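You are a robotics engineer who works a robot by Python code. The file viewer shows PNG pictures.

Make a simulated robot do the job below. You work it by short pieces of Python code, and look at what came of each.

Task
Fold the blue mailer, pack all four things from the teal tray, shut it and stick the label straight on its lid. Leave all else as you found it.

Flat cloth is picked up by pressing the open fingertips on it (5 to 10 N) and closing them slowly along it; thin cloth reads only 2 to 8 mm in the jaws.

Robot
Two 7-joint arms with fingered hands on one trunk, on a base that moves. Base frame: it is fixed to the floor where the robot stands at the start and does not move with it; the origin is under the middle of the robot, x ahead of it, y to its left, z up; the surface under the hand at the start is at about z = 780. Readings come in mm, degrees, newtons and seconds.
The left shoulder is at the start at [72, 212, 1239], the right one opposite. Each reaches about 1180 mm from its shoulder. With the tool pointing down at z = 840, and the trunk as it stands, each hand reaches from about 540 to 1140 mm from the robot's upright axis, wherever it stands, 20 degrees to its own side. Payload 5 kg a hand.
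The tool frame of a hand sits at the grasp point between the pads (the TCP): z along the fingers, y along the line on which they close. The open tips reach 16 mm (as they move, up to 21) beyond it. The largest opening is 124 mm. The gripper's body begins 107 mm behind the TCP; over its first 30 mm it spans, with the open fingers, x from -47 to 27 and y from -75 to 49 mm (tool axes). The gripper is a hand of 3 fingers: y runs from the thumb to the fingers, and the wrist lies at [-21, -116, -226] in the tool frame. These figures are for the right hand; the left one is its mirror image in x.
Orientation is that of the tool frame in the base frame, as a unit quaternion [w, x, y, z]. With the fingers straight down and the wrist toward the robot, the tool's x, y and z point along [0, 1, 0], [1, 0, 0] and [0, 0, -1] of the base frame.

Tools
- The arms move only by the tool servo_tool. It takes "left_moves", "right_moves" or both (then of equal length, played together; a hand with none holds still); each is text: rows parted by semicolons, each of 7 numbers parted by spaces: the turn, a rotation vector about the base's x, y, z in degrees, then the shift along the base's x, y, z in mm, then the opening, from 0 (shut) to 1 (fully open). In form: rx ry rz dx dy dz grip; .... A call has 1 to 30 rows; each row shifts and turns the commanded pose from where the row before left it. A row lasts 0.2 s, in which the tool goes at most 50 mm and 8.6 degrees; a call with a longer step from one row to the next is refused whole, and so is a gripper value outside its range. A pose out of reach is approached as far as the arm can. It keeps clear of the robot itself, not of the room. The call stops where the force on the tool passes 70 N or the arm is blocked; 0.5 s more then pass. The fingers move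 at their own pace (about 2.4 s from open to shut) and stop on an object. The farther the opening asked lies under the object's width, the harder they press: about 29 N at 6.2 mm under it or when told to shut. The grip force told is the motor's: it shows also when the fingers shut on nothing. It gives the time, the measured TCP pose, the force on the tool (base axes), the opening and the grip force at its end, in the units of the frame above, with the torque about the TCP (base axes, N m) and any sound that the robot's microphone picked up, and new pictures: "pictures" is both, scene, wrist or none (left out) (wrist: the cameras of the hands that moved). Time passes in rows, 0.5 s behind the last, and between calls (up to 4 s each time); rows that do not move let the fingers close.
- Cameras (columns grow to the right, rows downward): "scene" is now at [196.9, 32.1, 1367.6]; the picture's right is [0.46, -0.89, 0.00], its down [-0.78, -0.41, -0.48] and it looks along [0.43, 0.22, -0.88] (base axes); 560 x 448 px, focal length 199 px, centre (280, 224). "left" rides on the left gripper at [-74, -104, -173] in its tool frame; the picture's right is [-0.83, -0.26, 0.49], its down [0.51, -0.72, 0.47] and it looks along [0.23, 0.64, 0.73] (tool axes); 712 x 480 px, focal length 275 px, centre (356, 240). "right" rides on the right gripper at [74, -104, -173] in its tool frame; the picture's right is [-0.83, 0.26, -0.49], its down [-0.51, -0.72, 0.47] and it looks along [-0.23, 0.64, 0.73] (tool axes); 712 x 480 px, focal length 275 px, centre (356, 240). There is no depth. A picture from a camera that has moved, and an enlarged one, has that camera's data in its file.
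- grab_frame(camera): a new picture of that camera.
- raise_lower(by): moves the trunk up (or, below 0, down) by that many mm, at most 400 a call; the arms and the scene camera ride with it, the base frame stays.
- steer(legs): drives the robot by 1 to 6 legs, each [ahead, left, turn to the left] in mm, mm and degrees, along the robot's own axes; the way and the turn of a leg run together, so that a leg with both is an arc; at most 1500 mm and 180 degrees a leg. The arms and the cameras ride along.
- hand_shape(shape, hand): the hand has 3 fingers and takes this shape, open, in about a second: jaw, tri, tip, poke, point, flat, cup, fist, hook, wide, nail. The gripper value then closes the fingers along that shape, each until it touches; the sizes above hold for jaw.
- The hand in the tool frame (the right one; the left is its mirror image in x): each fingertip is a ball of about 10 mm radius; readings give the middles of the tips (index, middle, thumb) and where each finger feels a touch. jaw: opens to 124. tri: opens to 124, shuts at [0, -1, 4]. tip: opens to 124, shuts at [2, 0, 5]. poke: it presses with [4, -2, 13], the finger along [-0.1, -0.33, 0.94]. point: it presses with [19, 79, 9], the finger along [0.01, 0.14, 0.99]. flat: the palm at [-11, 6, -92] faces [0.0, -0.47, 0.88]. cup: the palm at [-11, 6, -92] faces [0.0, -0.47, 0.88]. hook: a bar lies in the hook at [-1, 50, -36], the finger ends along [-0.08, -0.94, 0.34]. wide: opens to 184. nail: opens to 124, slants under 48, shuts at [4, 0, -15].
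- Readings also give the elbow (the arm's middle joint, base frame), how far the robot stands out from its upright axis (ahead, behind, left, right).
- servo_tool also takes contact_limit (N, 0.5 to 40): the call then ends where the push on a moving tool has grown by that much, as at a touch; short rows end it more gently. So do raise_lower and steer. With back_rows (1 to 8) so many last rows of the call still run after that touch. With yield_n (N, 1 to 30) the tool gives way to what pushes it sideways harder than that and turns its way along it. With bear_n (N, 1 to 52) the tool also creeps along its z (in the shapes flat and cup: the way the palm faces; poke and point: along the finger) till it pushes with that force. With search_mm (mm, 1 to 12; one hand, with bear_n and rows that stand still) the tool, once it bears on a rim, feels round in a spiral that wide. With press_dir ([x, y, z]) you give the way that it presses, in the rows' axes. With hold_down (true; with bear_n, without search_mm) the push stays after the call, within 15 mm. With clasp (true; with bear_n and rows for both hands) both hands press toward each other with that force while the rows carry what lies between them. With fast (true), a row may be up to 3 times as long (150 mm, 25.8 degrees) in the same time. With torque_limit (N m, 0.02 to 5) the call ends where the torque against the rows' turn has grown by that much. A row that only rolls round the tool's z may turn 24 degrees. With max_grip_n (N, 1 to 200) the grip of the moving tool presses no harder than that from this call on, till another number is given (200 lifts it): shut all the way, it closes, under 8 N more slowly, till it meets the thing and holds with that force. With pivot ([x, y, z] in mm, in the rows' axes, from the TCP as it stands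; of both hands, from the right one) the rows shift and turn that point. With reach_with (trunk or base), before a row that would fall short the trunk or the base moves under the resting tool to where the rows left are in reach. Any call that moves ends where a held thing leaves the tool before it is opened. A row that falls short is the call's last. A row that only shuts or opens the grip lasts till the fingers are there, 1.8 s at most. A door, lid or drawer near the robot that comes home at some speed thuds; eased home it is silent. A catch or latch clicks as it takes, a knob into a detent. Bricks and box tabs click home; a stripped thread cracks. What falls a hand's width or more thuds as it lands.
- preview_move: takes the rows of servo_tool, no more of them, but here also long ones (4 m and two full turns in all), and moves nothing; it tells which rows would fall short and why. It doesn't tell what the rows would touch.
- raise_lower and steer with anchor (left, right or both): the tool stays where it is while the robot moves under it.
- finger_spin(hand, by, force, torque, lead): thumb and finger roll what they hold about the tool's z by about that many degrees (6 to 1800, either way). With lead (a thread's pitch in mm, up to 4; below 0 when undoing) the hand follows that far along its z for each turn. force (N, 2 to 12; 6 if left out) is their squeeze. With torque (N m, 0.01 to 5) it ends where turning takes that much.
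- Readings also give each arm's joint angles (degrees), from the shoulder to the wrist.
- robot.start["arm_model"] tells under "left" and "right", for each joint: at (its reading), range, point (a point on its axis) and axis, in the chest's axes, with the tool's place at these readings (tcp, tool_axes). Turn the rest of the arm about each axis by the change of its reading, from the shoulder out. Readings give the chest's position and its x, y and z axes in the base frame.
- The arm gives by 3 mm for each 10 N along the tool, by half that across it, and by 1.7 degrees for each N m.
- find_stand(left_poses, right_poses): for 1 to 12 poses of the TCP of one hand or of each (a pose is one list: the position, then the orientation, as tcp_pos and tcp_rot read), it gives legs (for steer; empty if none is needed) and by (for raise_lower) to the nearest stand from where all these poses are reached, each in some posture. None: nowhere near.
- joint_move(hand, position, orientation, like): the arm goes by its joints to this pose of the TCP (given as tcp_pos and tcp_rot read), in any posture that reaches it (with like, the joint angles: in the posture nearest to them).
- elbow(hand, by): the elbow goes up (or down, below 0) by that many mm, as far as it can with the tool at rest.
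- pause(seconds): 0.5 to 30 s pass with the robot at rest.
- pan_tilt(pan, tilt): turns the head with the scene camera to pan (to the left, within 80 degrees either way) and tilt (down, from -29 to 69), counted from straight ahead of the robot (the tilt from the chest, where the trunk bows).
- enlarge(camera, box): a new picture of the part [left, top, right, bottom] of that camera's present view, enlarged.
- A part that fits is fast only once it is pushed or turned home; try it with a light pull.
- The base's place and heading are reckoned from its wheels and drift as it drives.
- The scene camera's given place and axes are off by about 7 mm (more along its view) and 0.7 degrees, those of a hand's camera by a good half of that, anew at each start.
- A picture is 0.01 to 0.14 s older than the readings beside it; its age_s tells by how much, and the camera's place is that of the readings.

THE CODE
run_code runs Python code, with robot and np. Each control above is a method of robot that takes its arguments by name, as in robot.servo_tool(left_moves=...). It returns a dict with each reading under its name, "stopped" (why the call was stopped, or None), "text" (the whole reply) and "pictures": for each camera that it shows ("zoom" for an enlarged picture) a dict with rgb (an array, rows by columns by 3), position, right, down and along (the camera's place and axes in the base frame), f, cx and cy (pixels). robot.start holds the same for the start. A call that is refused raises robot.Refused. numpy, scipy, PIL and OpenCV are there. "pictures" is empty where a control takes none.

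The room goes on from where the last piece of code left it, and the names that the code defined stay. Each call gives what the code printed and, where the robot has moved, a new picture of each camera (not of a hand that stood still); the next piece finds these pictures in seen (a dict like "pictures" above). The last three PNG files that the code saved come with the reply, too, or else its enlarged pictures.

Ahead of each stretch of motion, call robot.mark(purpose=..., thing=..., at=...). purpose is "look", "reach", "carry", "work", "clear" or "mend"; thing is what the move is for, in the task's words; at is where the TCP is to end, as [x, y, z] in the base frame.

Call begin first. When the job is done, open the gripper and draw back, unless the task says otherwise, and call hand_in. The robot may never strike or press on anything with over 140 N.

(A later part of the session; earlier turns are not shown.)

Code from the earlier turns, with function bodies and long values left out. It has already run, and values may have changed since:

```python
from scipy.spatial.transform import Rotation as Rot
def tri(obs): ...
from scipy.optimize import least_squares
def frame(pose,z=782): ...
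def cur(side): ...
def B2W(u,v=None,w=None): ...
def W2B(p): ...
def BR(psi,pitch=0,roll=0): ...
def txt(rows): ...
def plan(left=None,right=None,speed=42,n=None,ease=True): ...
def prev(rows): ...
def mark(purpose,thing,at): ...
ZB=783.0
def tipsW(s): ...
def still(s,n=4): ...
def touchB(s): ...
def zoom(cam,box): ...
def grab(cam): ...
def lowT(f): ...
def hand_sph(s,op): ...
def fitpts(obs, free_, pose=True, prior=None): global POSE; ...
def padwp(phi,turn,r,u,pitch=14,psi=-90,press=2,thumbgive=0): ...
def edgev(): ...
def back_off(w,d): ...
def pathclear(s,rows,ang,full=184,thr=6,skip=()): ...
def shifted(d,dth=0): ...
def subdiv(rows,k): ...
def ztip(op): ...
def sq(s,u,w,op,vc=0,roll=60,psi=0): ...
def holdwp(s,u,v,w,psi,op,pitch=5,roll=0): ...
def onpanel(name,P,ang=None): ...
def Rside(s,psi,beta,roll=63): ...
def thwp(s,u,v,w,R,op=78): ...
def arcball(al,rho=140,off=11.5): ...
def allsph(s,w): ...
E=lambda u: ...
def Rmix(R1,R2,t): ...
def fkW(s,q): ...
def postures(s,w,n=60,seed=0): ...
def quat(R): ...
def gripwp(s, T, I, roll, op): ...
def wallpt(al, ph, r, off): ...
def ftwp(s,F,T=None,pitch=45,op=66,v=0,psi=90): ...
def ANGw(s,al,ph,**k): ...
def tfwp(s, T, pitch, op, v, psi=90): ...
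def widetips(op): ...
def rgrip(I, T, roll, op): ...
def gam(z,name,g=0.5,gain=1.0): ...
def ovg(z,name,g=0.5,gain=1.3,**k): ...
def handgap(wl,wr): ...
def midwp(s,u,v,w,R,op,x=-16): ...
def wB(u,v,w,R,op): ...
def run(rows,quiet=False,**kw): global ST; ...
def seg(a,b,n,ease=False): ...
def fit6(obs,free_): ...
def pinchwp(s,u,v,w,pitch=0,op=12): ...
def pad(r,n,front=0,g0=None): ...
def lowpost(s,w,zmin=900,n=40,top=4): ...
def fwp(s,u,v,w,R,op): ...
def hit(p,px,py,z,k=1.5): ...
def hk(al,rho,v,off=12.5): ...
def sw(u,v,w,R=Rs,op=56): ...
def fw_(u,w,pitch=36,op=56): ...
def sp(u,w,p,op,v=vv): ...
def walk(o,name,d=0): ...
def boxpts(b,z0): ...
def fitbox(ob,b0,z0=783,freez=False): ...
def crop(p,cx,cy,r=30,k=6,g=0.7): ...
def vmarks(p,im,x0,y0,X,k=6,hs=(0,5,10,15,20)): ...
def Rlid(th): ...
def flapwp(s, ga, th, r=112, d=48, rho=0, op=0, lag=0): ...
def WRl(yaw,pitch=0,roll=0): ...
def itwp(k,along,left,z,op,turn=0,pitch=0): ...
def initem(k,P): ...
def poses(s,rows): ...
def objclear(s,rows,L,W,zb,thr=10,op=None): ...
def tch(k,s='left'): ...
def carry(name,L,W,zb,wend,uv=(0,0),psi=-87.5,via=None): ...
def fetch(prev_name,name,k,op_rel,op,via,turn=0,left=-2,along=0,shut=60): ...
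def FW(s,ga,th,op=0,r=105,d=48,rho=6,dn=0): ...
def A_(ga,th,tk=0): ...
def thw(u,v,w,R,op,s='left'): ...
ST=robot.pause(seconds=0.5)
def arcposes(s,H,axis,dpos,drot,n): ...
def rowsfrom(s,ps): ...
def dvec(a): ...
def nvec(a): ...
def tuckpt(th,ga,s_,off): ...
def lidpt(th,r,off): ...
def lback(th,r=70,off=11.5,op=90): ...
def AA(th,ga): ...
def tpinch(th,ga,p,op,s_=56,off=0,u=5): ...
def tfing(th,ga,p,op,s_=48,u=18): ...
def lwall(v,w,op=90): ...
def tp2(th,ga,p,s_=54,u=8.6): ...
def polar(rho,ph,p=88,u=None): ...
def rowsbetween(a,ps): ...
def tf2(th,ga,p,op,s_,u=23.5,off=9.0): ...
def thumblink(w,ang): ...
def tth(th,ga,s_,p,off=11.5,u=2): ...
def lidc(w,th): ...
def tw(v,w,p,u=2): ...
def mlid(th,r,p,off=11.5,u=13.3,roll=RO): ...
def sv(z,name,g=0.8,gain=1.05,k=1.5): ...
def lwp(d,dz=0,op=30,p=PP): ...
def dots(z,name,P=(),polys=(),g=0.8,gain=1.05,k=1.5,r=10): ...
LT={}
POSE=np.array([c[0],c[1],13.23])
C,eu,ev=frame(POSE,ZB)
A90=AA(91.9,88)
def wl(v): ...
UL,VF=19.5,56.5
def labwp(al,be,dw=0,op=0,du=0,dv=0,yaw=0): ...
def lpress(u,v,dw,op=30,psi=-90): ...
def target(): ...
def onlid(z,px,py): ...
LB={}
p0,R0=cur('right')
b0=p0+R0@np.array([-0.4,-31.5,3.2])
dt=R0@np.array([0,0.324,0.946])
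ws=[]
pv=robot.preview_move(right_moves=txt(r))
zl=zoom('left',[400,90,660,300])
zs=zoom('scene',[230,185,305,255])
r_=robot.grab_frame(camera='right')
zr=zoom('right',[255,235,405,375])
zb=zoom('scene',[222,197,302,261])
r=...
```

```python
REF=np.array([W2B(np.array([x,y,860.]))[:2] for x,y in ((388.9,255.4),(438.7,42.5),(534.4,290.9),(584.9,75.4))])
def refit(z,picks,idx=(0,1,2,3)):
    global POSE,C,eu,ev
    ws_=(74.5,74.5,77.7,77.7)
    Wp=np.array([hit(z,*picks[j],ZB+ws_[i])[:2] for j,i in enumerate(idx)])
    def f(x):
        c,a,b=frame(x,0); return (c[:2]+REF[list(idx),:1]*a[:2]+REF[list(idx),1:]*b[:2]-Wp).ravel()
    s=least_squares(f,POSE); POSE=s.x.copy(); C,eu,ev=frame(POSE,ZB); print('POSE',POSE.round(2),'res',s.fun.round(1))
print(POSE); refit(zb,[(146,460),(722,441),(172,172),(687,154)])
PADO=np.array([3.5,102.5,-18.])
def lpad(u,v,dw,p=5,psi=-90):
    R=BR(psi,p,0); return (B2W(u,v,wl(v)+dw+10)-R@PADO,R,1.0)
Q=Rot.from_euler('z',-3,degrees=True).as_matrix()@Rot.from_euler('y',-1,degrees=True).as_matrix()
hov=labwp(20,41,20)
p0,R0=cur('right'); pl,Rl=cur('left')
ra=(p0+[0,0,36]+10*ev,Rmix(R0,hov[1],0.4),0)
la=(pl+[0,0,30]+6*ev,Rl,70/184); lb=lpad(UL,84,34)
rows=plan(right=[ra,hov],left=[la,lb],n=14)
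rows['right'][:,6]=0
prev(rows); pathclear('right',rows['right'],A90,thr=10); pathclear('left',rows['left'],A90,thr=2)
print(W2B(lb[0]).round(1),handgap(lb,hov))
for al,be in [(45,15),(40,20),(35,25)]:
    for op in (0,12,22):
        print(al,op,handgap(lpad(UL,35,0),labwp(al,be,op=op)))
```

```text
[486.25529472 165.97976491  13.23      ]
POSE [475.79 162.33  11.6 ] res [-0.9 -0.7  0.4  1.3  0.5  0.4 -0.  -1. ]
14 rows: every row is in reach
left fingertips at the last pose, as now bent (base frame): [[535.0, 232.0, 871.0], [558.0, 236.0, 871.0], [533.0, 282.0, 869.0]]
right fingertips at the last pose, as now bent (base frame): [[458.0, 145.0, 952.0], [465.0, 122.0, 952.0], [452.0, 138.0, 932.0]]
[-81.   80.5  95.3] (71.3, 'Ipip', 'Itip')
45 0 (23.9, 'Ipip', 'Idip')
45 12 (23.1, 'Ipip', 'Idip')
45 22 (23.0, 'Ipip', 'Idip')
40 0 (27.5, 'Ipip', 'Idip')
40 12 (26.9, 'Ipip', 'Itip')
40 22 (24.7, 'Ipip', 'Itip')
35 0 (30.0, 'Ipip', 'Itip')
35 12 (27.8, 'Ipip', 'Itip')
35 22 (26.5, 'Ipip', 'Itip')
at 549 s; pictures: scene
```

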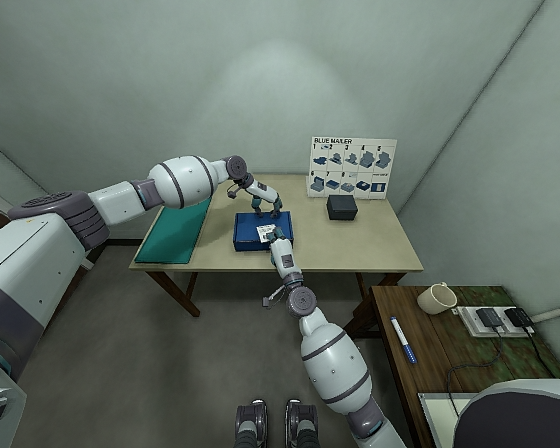

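```python
la=(pl+[0,0,32]+6*ev,Rl,110/184); lb=lpad(UL,84,58)
rows=plan(right=[ra,hov],left=[la,lb],n=15)
rows['right'][:,6]=0; rows['left'][2:,6]=1; rows['left'][:2,6]=30/184
mark('mend','label: back over its place on the lid',hov[0])
run(rows,max_grip_n=10)
zl=grab('left'); dots(zl,'a.png',[],[target()],g=0.9,gain=1.0)
zr=zoom('right',[230,240,430,410]); dots(zr,'b.png',[],[target()],g=0.7)
zs=zoom('scene',[222,190,302,254]); dots(zs,'c.png',[],[target()],g=0.8)
```

```text
t 552.4 stopped: None
  left [539.  258.5 899.6] box [-81.5  81.3 116.6] F [-0.7, 0.6, 0.3] T [-0.01, -0.01, 0.01] open 183.9 0.0 q [77, 39, -75, 72, 110, -61, -68] elb [116, 534, 1186]
  right [453.6 137.  943. ] box [ 20.4 -26.8 160. ] F [0.9, -0.5, -0.8] T [0.0, -0.01, 0.0] open 4.3 10.1 q [16, 12, -41, 104, 85, 41, -79] elb [-68, -272, 879]
   | left_fingertips: [[-9.0, 101.2, -18.7], [16.2, 102.7, -17.7], [0.2, -103.4, -19.8]]
   | right_fingertips: [[8.8, 8.2, 3.8], [-15.3, 10.4, 3.7], [0.6, -6.3, 1.6]]
   | right_touch: [[7.4, 1.0, 3.1], [-12.2, 2.2, 3.9], [1.1, 1.4, 2.9]]
   | left joints allow a turn about the tool's z of: [110.0, -220.0]
   | right joints allow a turn about the tool's z of: [190.0, -100.0]
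at 552 s; pictures: scene, right, left, a.png, b.png, c.png
```

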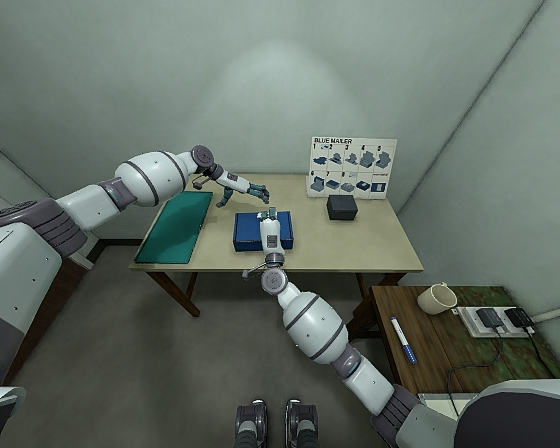

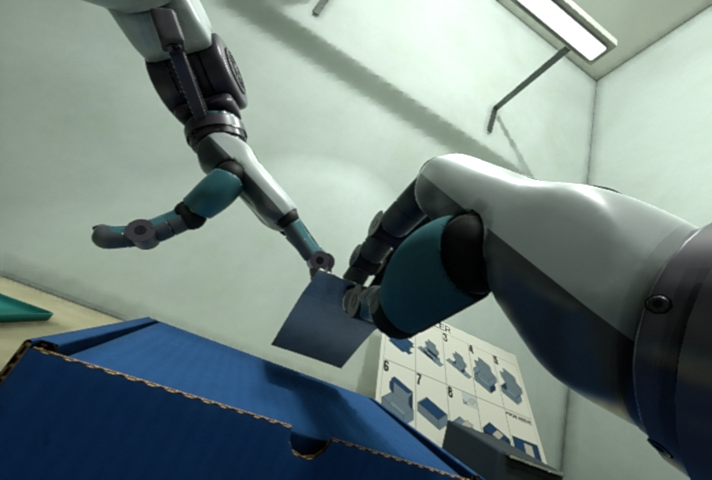

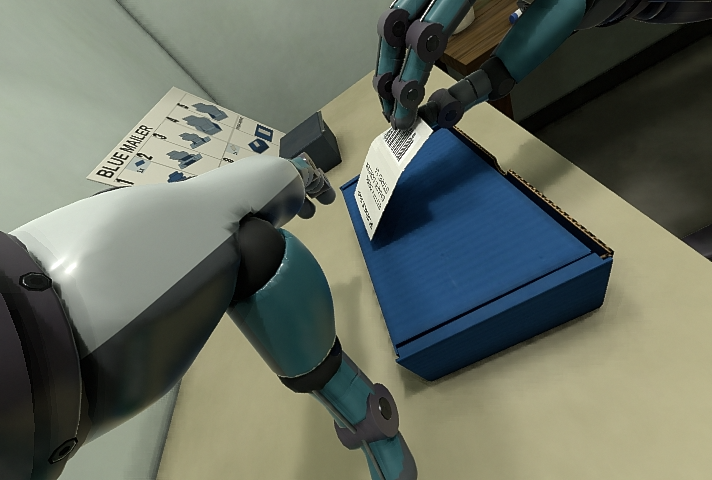

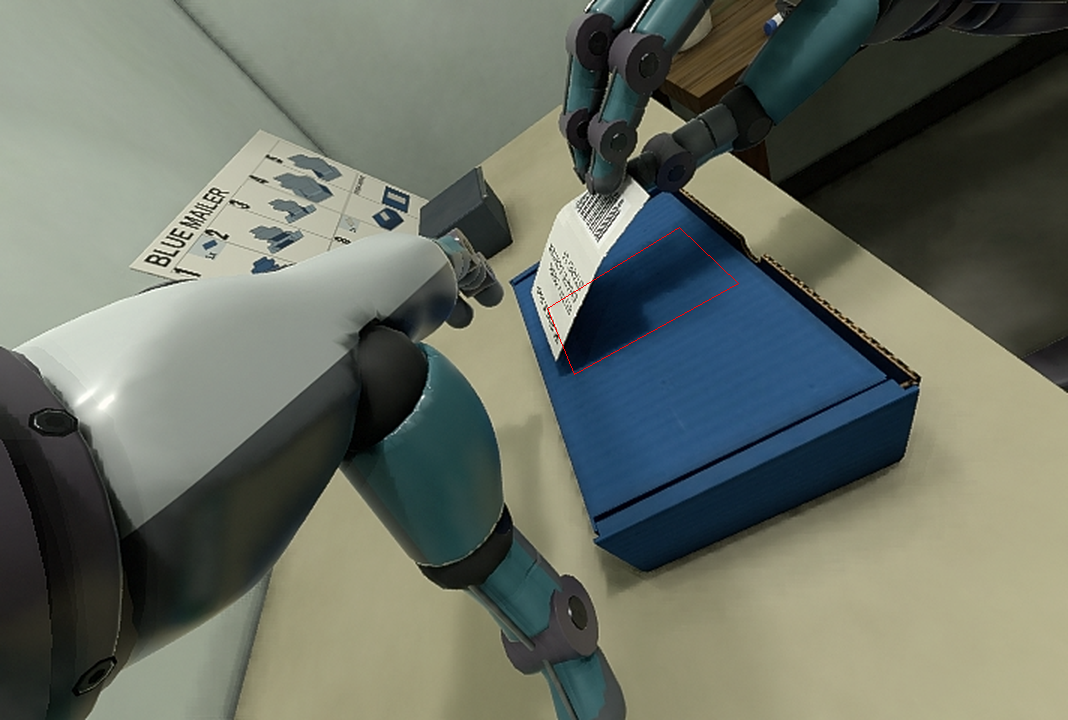

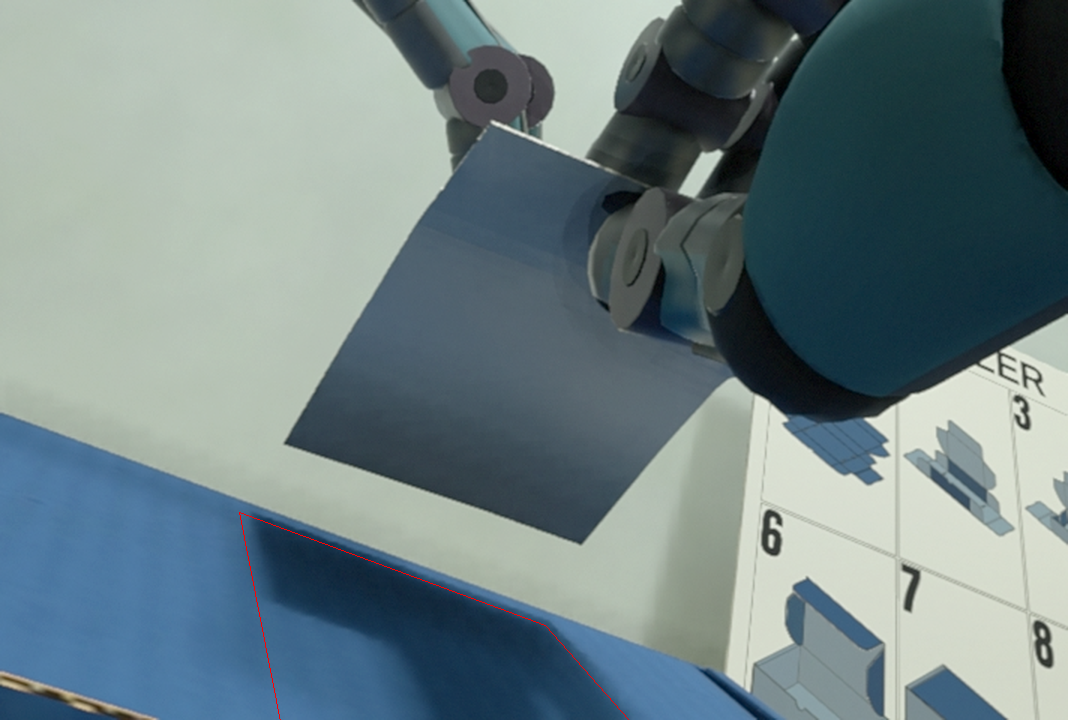

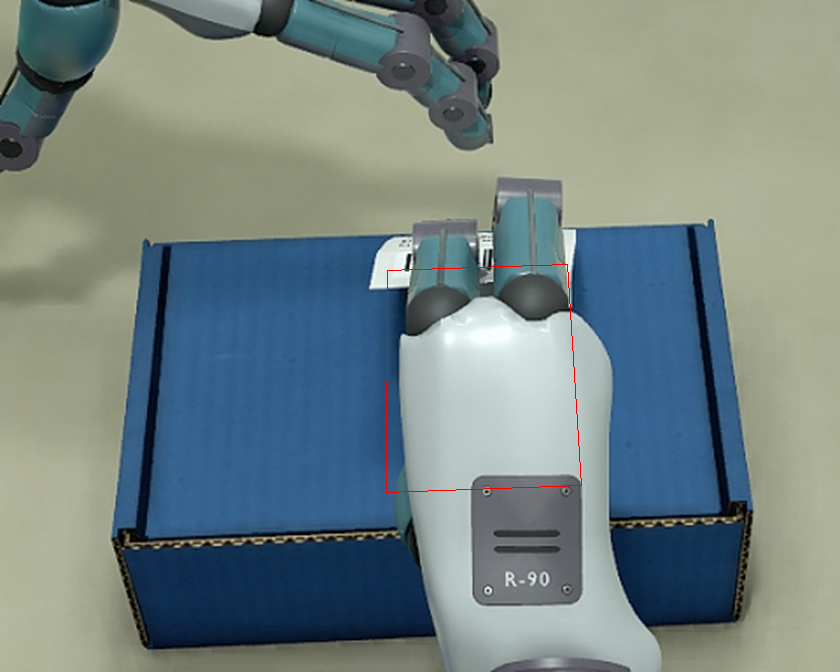

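```python
zl=zoom('left',[330,105,470,255]); sv(zl,'a.png',0.9,1.0)
zl4=zoom('left',[325,110,625,390]); dots(zl4,'b.png',[],[[B2W(*REF[i],w_) for i,w_ in ((0,74.5),(1,74.5),(3,77.7),(2,77.7))]],g=0.8)
```

```text
at 552 s; pictures: a.png, b.png
```

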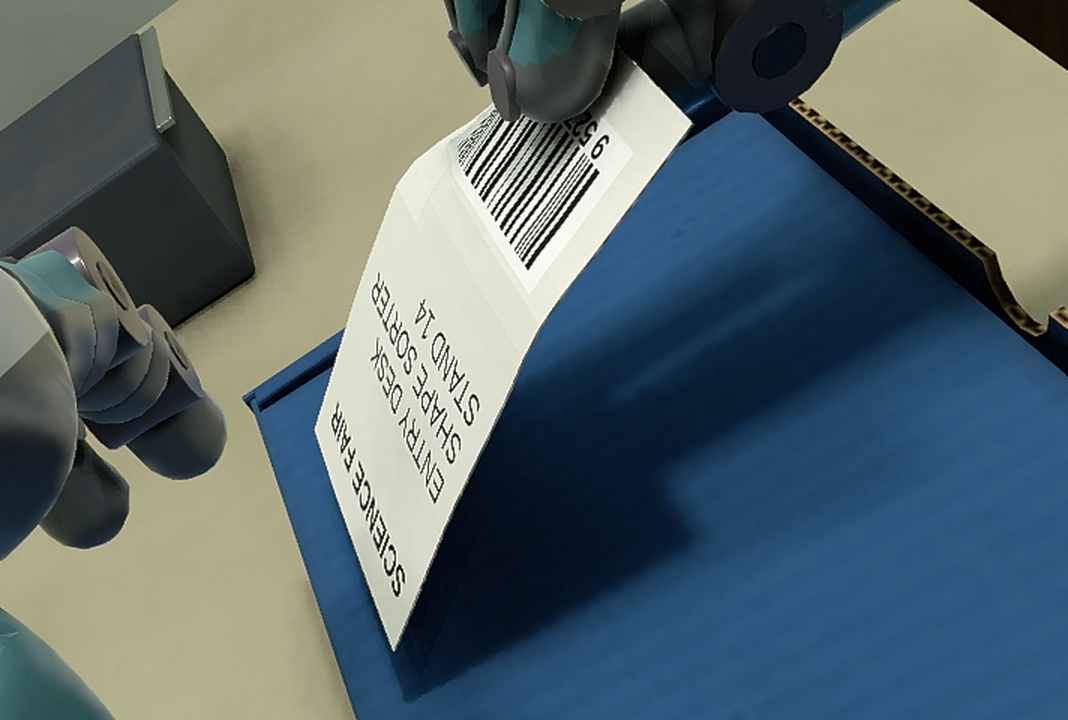

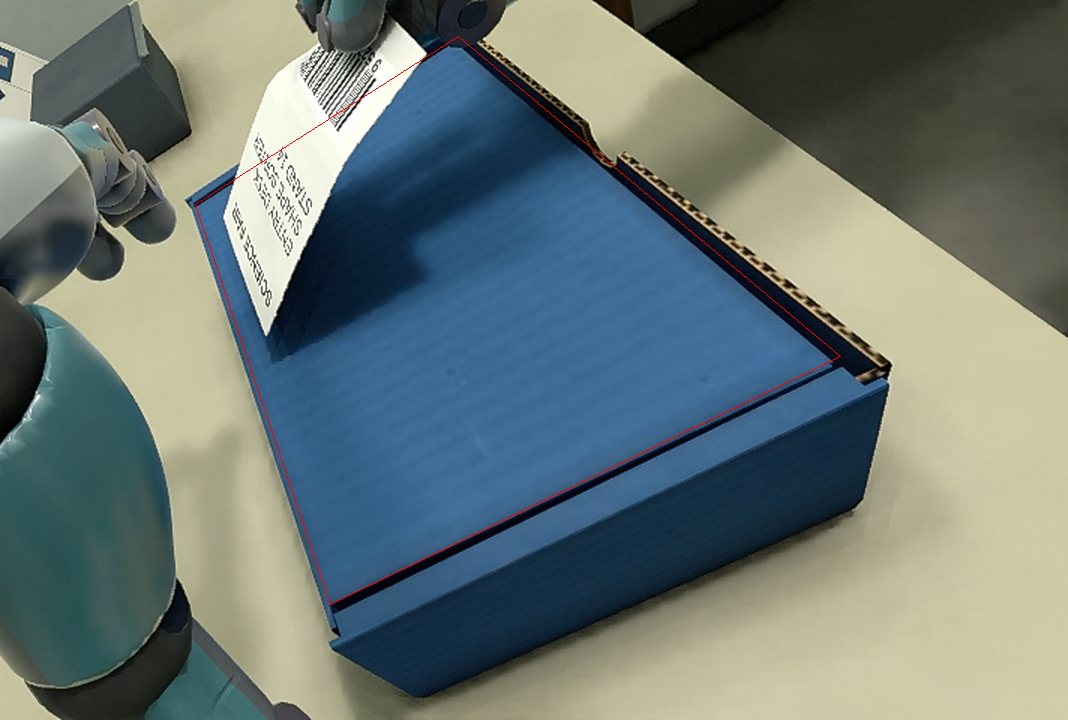

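```python
p,R=cur('right')
obs={'TL':[(zl,393/1.5,650/1.5),(zr,284/1.5,443/1.5)],
     'TR':[(zl,315/1.5,431/1.5),(zr,581/1.5,544/1.5)],
     'BL':[(zl,692/1.5,126/1.5),(zr,491/1.5,120/1.5),(zs,369/1.5,289/1.5)],
     'kL':[(zl,540/1.5,328/1.5),(zr,420/1.5,219/1.5)]}
for k,o in obs.items():
    X,e=tri(o); LT[k]=R.T@(X-p); LB[k]=X; print(k,W2B(X).round(1),np.round(e,1),'tool',LT[k].round(1))
ax=LB['TL']-LB['TR']; print('len',np.linalg.norm(ax).round(1)); ax/=np.linalg.norm(ax)
print('axis in box',np.array([ax@eu,ax@ev,ax[2]]).round(3),'left edge dot',((LB['TL']-LB['BL'])@ax).round(1))
print('lid back edge',onlid(zl4,330,628).round(1),onlid(zl4,190,207).round(1))
print('lid left edge',onlid(zl4,332,607).round(1),onlid(zl4,835,361).round(1))
```

```text
TL [-15.1  60.6  93.3] [0.6 0.6] tool [ 31.8 -34.6 105.6]
TR [59.9 58.9 96.1] [0.3 0.3] tool [-43.  -28.5 101.7]
BL [-19.9 -29.2 160.7] [0.3 0.6 0.7] tool [40.3 -2.4 -1.8]
kL [-18.7   4.6 144.1] [0.1 0.1] tool [38.1 -6.3 35.6]
len 75.1
axis in box [-0.999  0.023 -0.037] left edge dot -0.2
lid back edge [-116.9   77.8   77.9] [111.5  78.6  78. ]
lid left edge [-111.5   75.2   77.8] [-109.   -73.2   72.9]
at 552 s; pictures: none, as the robot has not moved
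```

```python
aL=LT['TL']-LT['TR']; aL/=np.linalg.norm(aL); tz=LT['kL']-LT['BL']; tz-=aL*(tz@aL); tz/=np.linalg.norm(tz)
Q=np.c_[aL,np.cross(tz,aL),tz]; Ht=LT['BL']+38*tz-38*aL; print(Ht.round(1),'alpha now',np.degrees(np.arcsin(-(R@tz)[2])).round(1),'hinge box',W2B(p+R@Ht).round(1))
def lab2(al,b1,b2,dw=0,op=0,yaw=0.4,dv=0):
    R=BR(yaw,90-al,0)@Q.T; b=np.radians([b1,b2])
    H=B2W(UL+0.5,VF+dv-38*np.cos(b).sum(),wl(VF)+0.5+dw+38*np.sin(b).sum())
    return (H-R@Ht,R,op/184)
ws=[lab2(*a) for a in [(26,43,41,11),(26,43,41,5),(26,43,41,0),(28,35,39),(30,27,36),(32,19,33),(34,12,30),(36,6,27),(38,1,24),(40,-1.9,21)]]
r=rowsbetween((p,R),ws); print(r.round(1))
pathclear('right',r,A90,thr=12)
lc=lpad(UL,74,26)
rl=plan(left=[lc],n=len(r))['left']
rows={'right':r,'left':rl}; prev(rows); pathclear('left',rl,A90,thr=8)
mark('carry','label: lay it on the lid',ws[-1][0])
run(rows,contact_limit=6)
if not ST['stopped']: last=ws[-1]
zl=zoom('left',[330,120,510,280]); dots(zl,'a.png',[],[target()],g=0.9,gain=1.0)
zr=zoom('right',[230,220,430,390]); dots(zr,'b.png',[],[target()],g=0.7)
zs=zoom('scene',[222,190,302,254]); dots(zs,'c.png',[],[target()],g=0.8)
```

```text
[ 0.1 -3.3 34. ] alpha now 26.1 hinge box [ 19.4   4.  145.3]
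[[ 2.1  0.3  1.7 -3.5 -2.8 -5.9  0. ]
 [ 0.   0.   0.   0.   0.  -6.   0. ]
 [ 0.   0.   0.   0.   0.  -5.   0. ]
 [-0.4  2.  -0.  -3.6 -0.7 -4.1  0. ]
 [-0.4  2.   0.  -3.3 -0.7 -5.1  0. ]
 [-0.4  2.  -0.  -2.5 -0.5 -5.5  0. ]
 [-0.4  2.  -0.  -1.6 -0.3 -5.2  0. ]
 [-0.4  2.   0.  -0.9 -0.2 -4.7  0. ]
 [-0.4  2.   0.  -0.4 -0.1 -4.1  0. ]
 [-0.4  2.   0.  -0.   0.  -2.8  0. ]]
  row 7 [(10, 'Tip', 'lid'), (12, 'Tip', 'F')]
  row 8 [(7, 'Tip', 'lid'), (8, 'Tip', 'F'), (8, 'Tip', 'tuck')]
  row 9 [(5, 'Tip', 'lid'), (6, 'Tip', 'F'), (6, 'Tip', 'tuck')]
10 rows: every row is in reach
left fingertips at the last pose, as now bent (base frame): [[539.0, 156.0, 896.0], [564.0, 160.0, 895.0], [508.0, 358.0, 879.0]]
right fingertips at the last pose, as now bent (base frame): [[443.0, 141.0, 899.0], [450.0, 118.0, 898.0], [435.0, 132.0, 887.0]]
t 555.1 stopped: None
  left [528.7 256.3 868.3] box [-81.4  70.7  85.3] F [-0.1, 0.2, 0.9] T [-0.03, 0.01, 0.01] open 183.9 0.0 q [76, 39, -76, 72, 111, -59, -69] elb [112, 535, 1176]
  right [437.3 131.4 894. ] box [ 22.6 -43.9 111. ] F [0.5, 0.3, 1.3] T [0.01, -0.02, 0.0] open 4.4 10.1 q [14, 12, -39, 107, 107, 39, -96] elb [-91, -278, 878]
   | left_fingertips: [[-9.0, 101.2, -18.7], [16.2, 102.7, -17.7], [0.2, -103.4, -19.8]]
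   | right_fingertips: [[7.0, 8.5, 4.3], [-15.3, 10.4, 3.7], [0.6, -6.3, 1.6]]
   | right_touch: [[7.2, 0.6, 3.2], [-12.4, 1.3, 2.8], [1.2, 1.0, 2.3]]
   | left joints allow a turn about the tool's z of: [120.0, -220.0]
   | right joints allow a turn about the tool's z of: [30.0, -120.0]
at 555 s; pictures: scene, right, left, a.png, b.png, c.png
```

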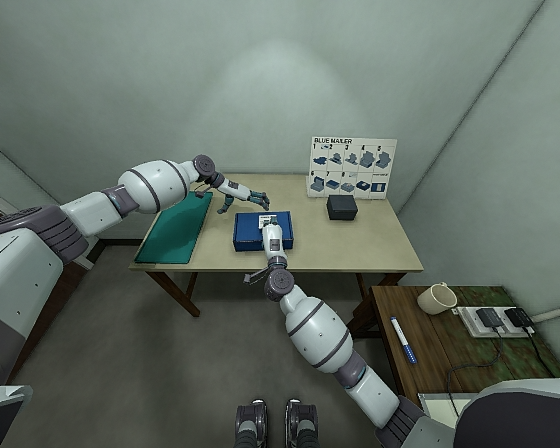

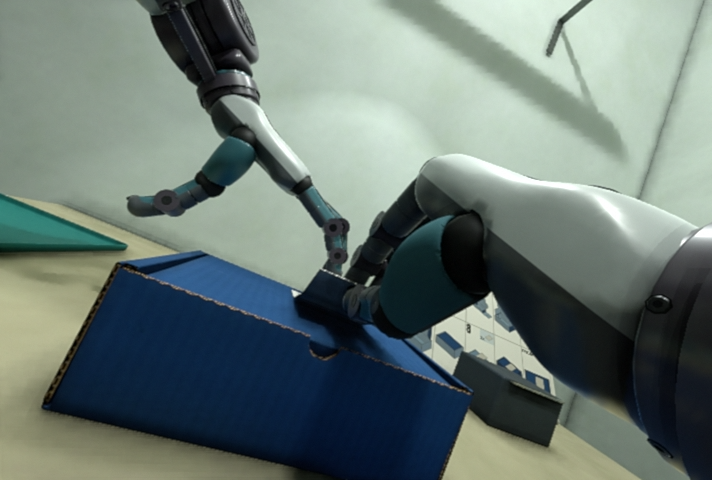

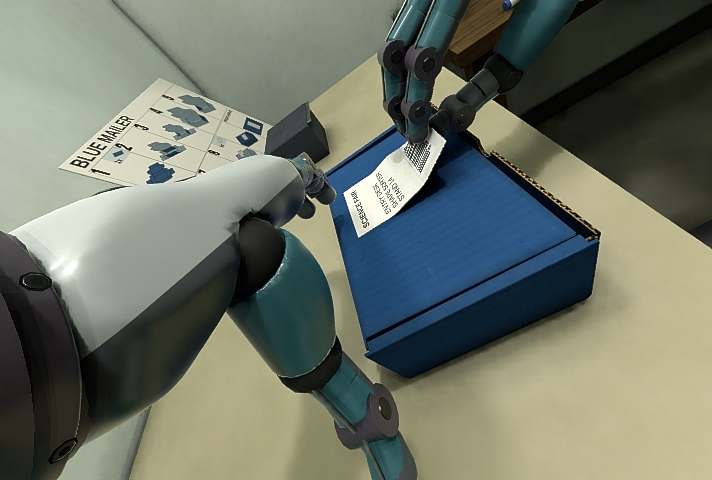

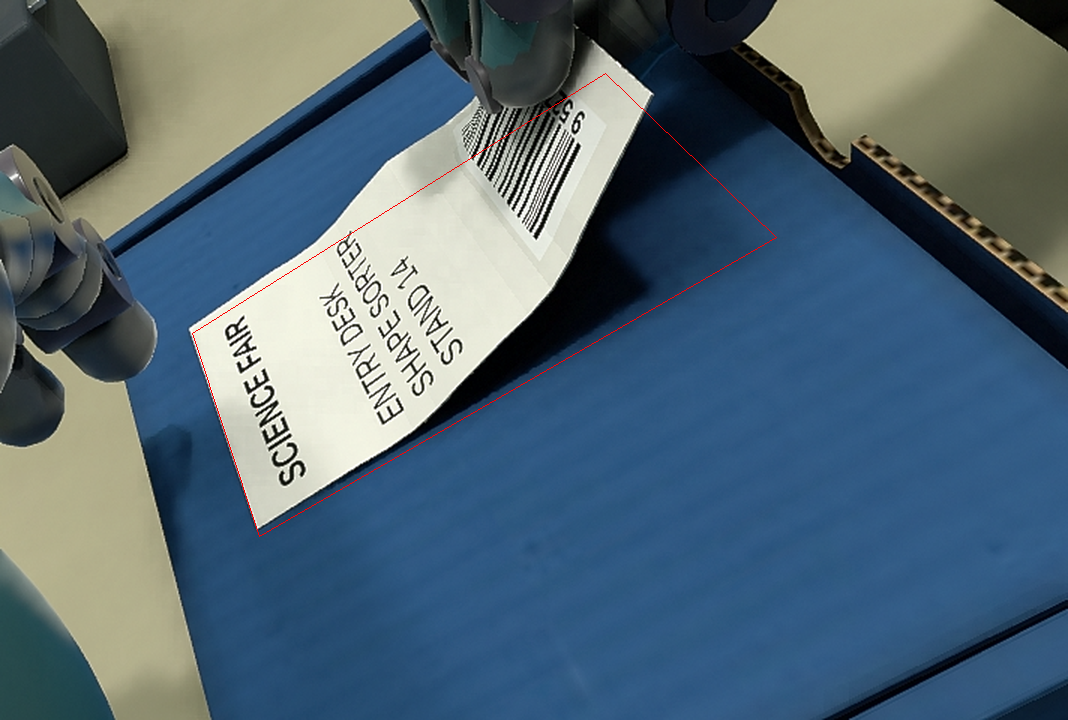

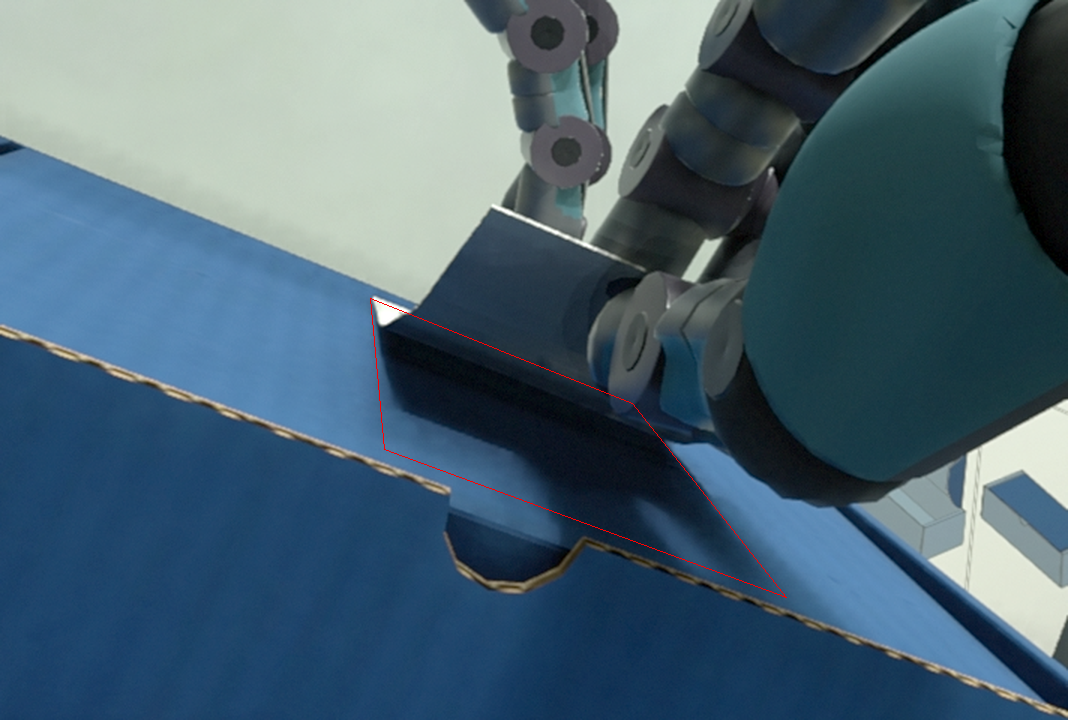

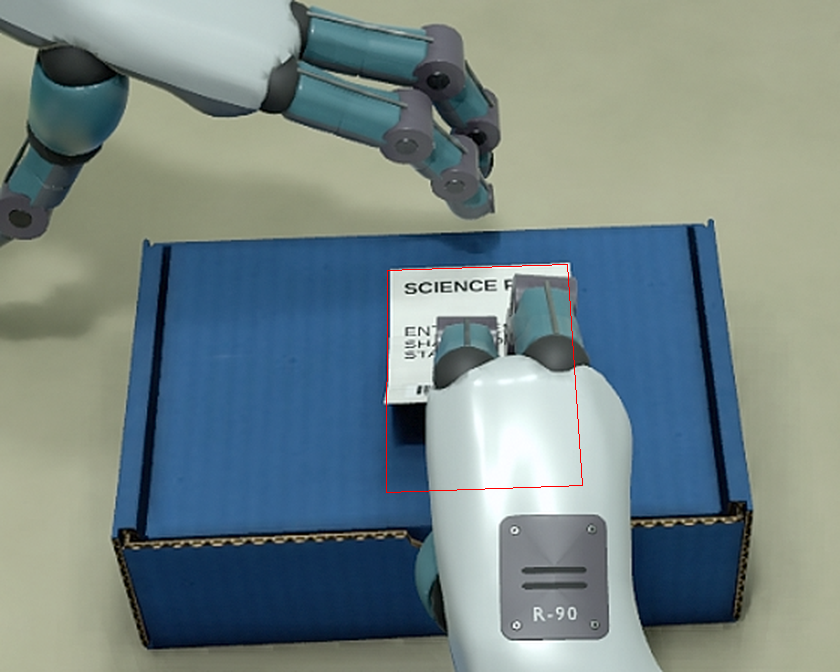

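```python
w1=lpad(20,46,14); w2=lpad(20,36,3)
print(handgap(lpad(20,36,0),(*cur('right'),20/184)))
mark('work','label: hold it down on the lid',lpad(20,36,0)[0])
run(plan(left=[w1,w2],speed=16),quiet=True)
if not ST['stopped']:
    run(still('left',6),bear_n=20,hold_down=True,press_dir=[0,0,-1])
touchB('left'); print(W2B(tipsW('left')[0]).round(1),W2B(tipsW('left')[1]).round(1))
zl=zoom('left',[290,100,490,270]); dots(zl,'a.png',[],[target()],g=0.9,gain=1.0)
zr=zoom('right',[230,220,430,390]); dots(zr,'b.png',[],[target()],g=0.7)
zs=zoom('scene',[222,190,302,254]); dots(zs,'c.png',[],[target()],g=0.8)
```

```text
(34.9, 'Ipip', 'Itip')
t 558.0 stopped: None
  left [492.1 246.9 834.3] box [-79.6  33.   51.3] F [-1.5, 2.9, 17.0] T [-1.76, -0.68, -0.05] open 183.8 0.1 q [71, 41, -76, 76, 112, -54, -72] elb [85, 550, 1154]
  right [436.8 131.8 892.5] box [ 22.1 -44.3 109.5] F [1.7, 0.0, -0.9] T [-0.03, 0.02, -0.02] open 3.7 10.0 q [14, 12, -39, 107, 107, 38, -96] elb [-93, -276, 880]
   | left_mean force: [-0.71, 2.9, 11.51]
   | left_still pressing with: 20
   | left_fingertips: [[-7.3, 101.1, -18.6], [15.3, 104.3, -20.4], [0.2, -103.4, -19.8]]
   | left_touch: [[-8.3, 100.2, -11.1], [20.1, 110.0, -10.0], -]
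   | right_mean force: [0.98, -0.05, -0.45]
   | right_fingertips: [[7.6, 8.1, 2.8], [-15.4, 10.1, 4.7], [0.4, -8.3, 1.8]]
   | right_touch: [[7.8, 1.3, 2.9], [-11.9, 2.1, 4.6], [0.9, 0.9, 1.7]]
   | left joints allow a turn about the tool's z of: [120.0, -210.0]
left touch [[-8.3, 100.2, -11.1], [20.1, 110.0, -10.0], None]
   -> [18.1 24.5 76.2]
   -> [28.  52.9 76.7]
[18.  25.5 83.7] [20.9 48.  86.2]
at 558 s; pictures: scene, left, a.png, b.png, c.png
```

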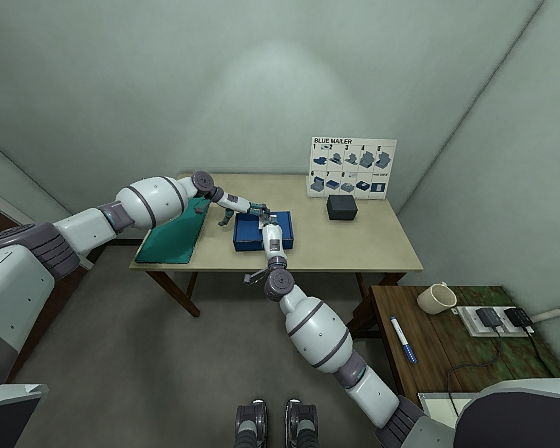

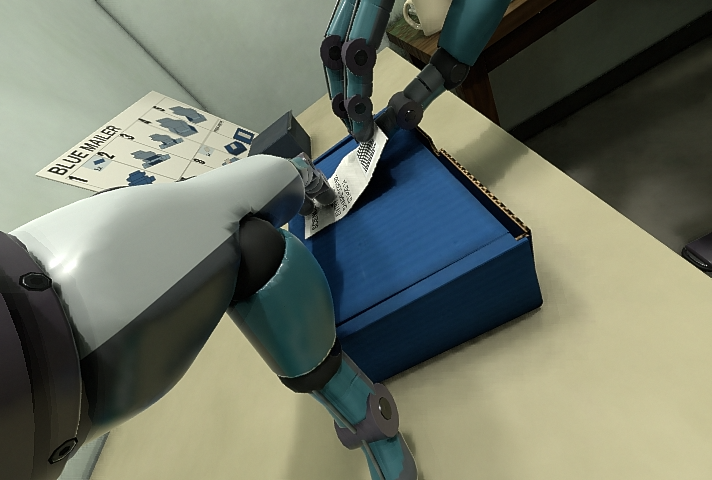

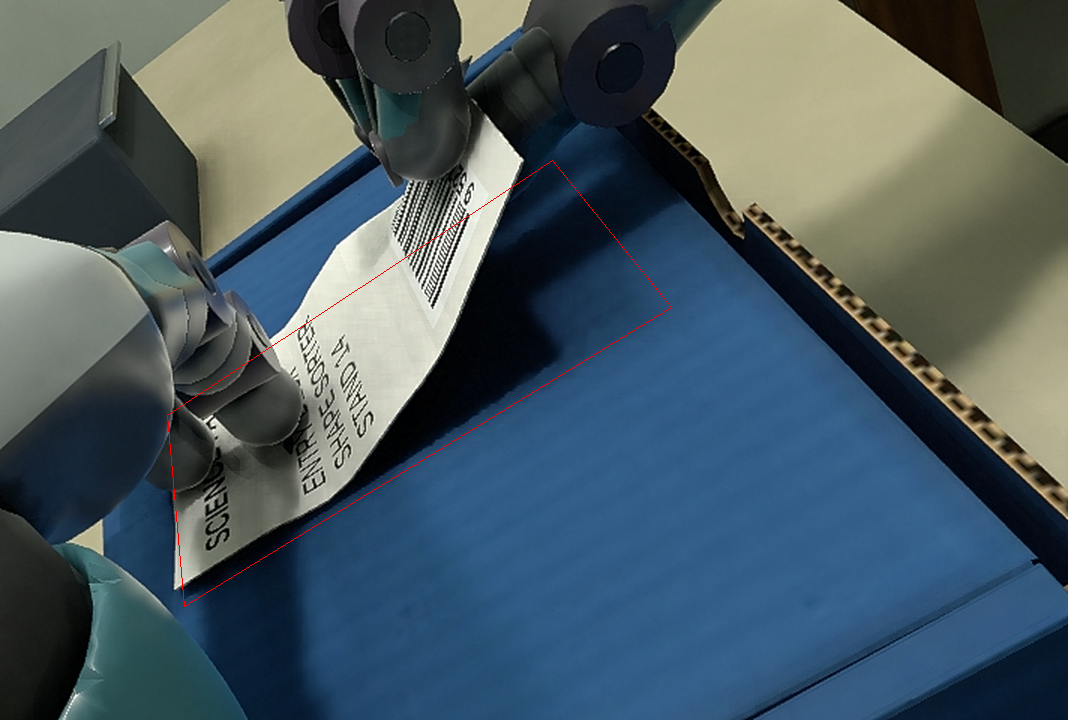

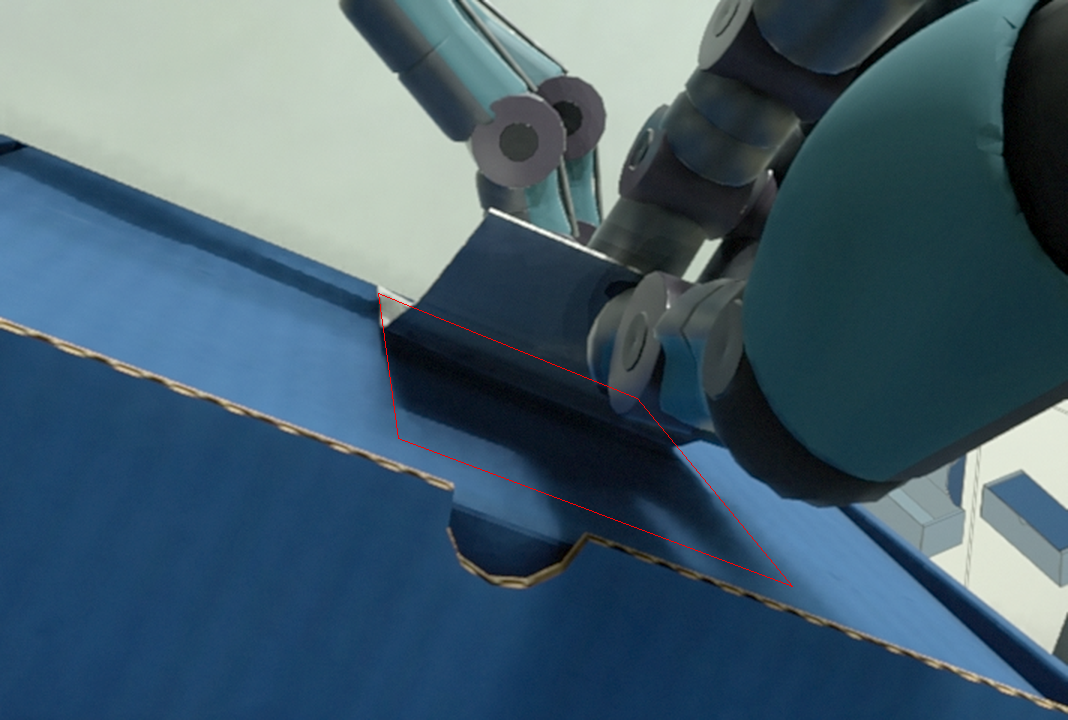

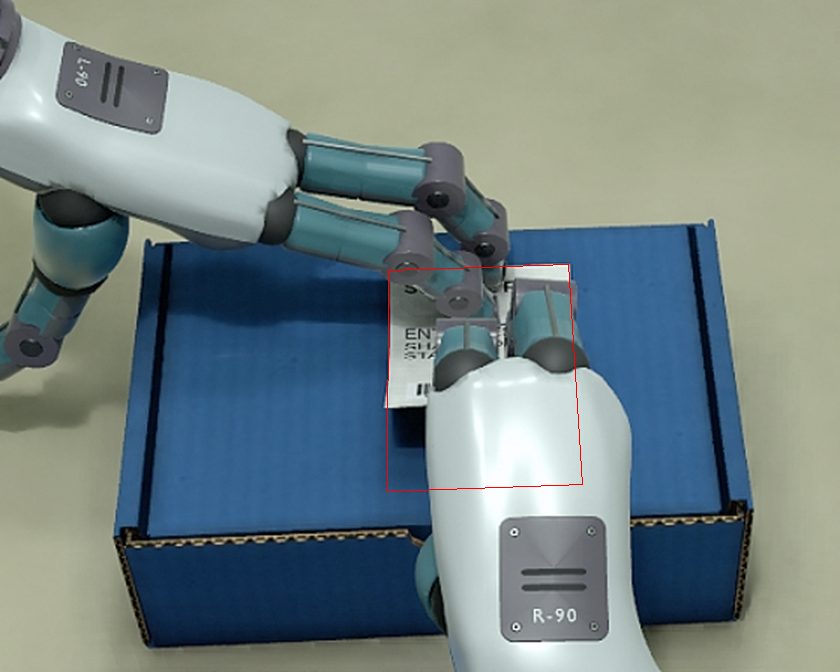

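```python
p0,R0=cur('right'); b0=p0+R0@np.array([0.4,-8.3,1.8])
def thp(db,dp,op):
    R=R0@Rot.from_euler('x',dp,degrees=True).as_matrix()
    y=np.interp(op,[4,20,30],[-8.3,-19.5,-25.5]); z=np.interp(op,[4,20],[1.8,3.5])
    return (b0+db[0]*ev+np.array([0,0,db[1]])-R@np.array([0.4,y,z]),R,op/184)
s1=[thp((0,0),2,10),thp((0,0.3),4,16),thp((0,0.6),6,22),thp((-0.5,1),8,22)]
s2=[thp((-2,1.5),11,22),thp((-4,2),14,22),thp((-7,2.5),17,22),thp((-11,3),19,22),thp((-16,4),20,22),thp((-21,5),20,22),thp((-26,6),20,22)]
r=rowsbetween((p0,R0),s1+s2); print(r.round(1)); pathclear('right',r,A90,thr=8)
wl_=(*cur('left'),1.0); print([handgap(wl_,w)[0] for w in s1+s2])
pv=robot.preview_move(right_moves=txt(r)); print(pv['text'])
mark('clear','label: roll the thumb off its near end',s2[-1][0])
run({'right':r},contact_limit=12)
zl=zoom('left',[290,80,500,270]); dots(zl,'a.png',[],[target()],g=0.9,gain=1.0)
zr=zoom('right',[230,200,430,370]); dots(zr,'b.png',[],[target()],g=0.7)
zs=zoom('scene',[222,190,302,254]); dots(zs,'c.png',[],[target()],g=0.8)
```

```text
[[-0.4  1.9  0.2  2.2  0.1  3.7  0.1]
 [-0.4  1.9  0.2  2.5  0.2  3.8  0.1]
 [-0.4  1.9  0.2  2.8  0.3  3.4  0.1]
 [-0.4  1.9  0.2  0.1  0.1  0.   0.1]
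 [-0.6  2.9  0.3 -0.6 -0.1 -0.1  0.1]
 [-0.6  2.9  0.3 -1.1 -0.2 -0.2  0.1]
 [-0.6  2.9  0.3 -2.1 -0.4 -0.2  0.1]
 [-0.4  1.9  0.2 -3.4 -0.6  0.   0.1]
 [-0.2  1.   0.1 -4.6 -0.9  0.7  0.1]
 [ 0.   0.   0.  -4.9 -1.   1.   0.1]
 [ 0.   0.   0.  -4.9 -1.   1.   0.1]]
  row 0 [(4, 'Tip', 'F'), (5, 'Tip', 'lid'), (5, 'Tip', 'tuck')]
  row 1 [(7, 'Tip', 'F'), (8, 'Tip', 'lid')]
[35.9, 32.6, 29.3, 28.6, 28.2, 28.4, 29.2, 30.5, 33.9, 38.3, 42.8]
every row is in reach
right fingertips at the last pose, as now bent (base frame): [[430.0, 137.0, 910.0], [438.0, 115.0, 907.0], [418.0, 128.0, 900.0]]
t 561.3 stopped: None
  left [492.6 243.  835.6] box [-75.6  32.7  52.6] F [-4.2, -3.0, 20.6] T [-1.97, -0.78, -0.44] open 183.6 0.1 q [70, 41, -75, 76, 112, -55, -73] elb [86, 548, 1153]
  right [422.6 129.1 906.3] box [ 21.9 -58.8 123.3] F [0.1, -0.6, 0.6] T [0.02, -0.03, -0.01] open 23.6 0.1 q [20, 16, -42, 117, 146, 56, -124] elb [-34, -297, 893]
   | left_still pressing with: 20
   | left_fingertips: [[-7.3, 101.1, -18.6], [15.0, 102.5, -19.4], [0.2, -103.4, -19.8]]
   | left_touch: [-, [13.6, 106.1, -8.6], -]
   | right_fingertips: [[8.6, 20.2, 5.0], [-15.2, 21.0, 4.8], [0.4, -21.5, 2.6]]
   | right joints allow a turn about the tool's z of: [130.0, -30.0]
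at 561 s; pictures: scene, right, left, a.png, b.png, c.png
```

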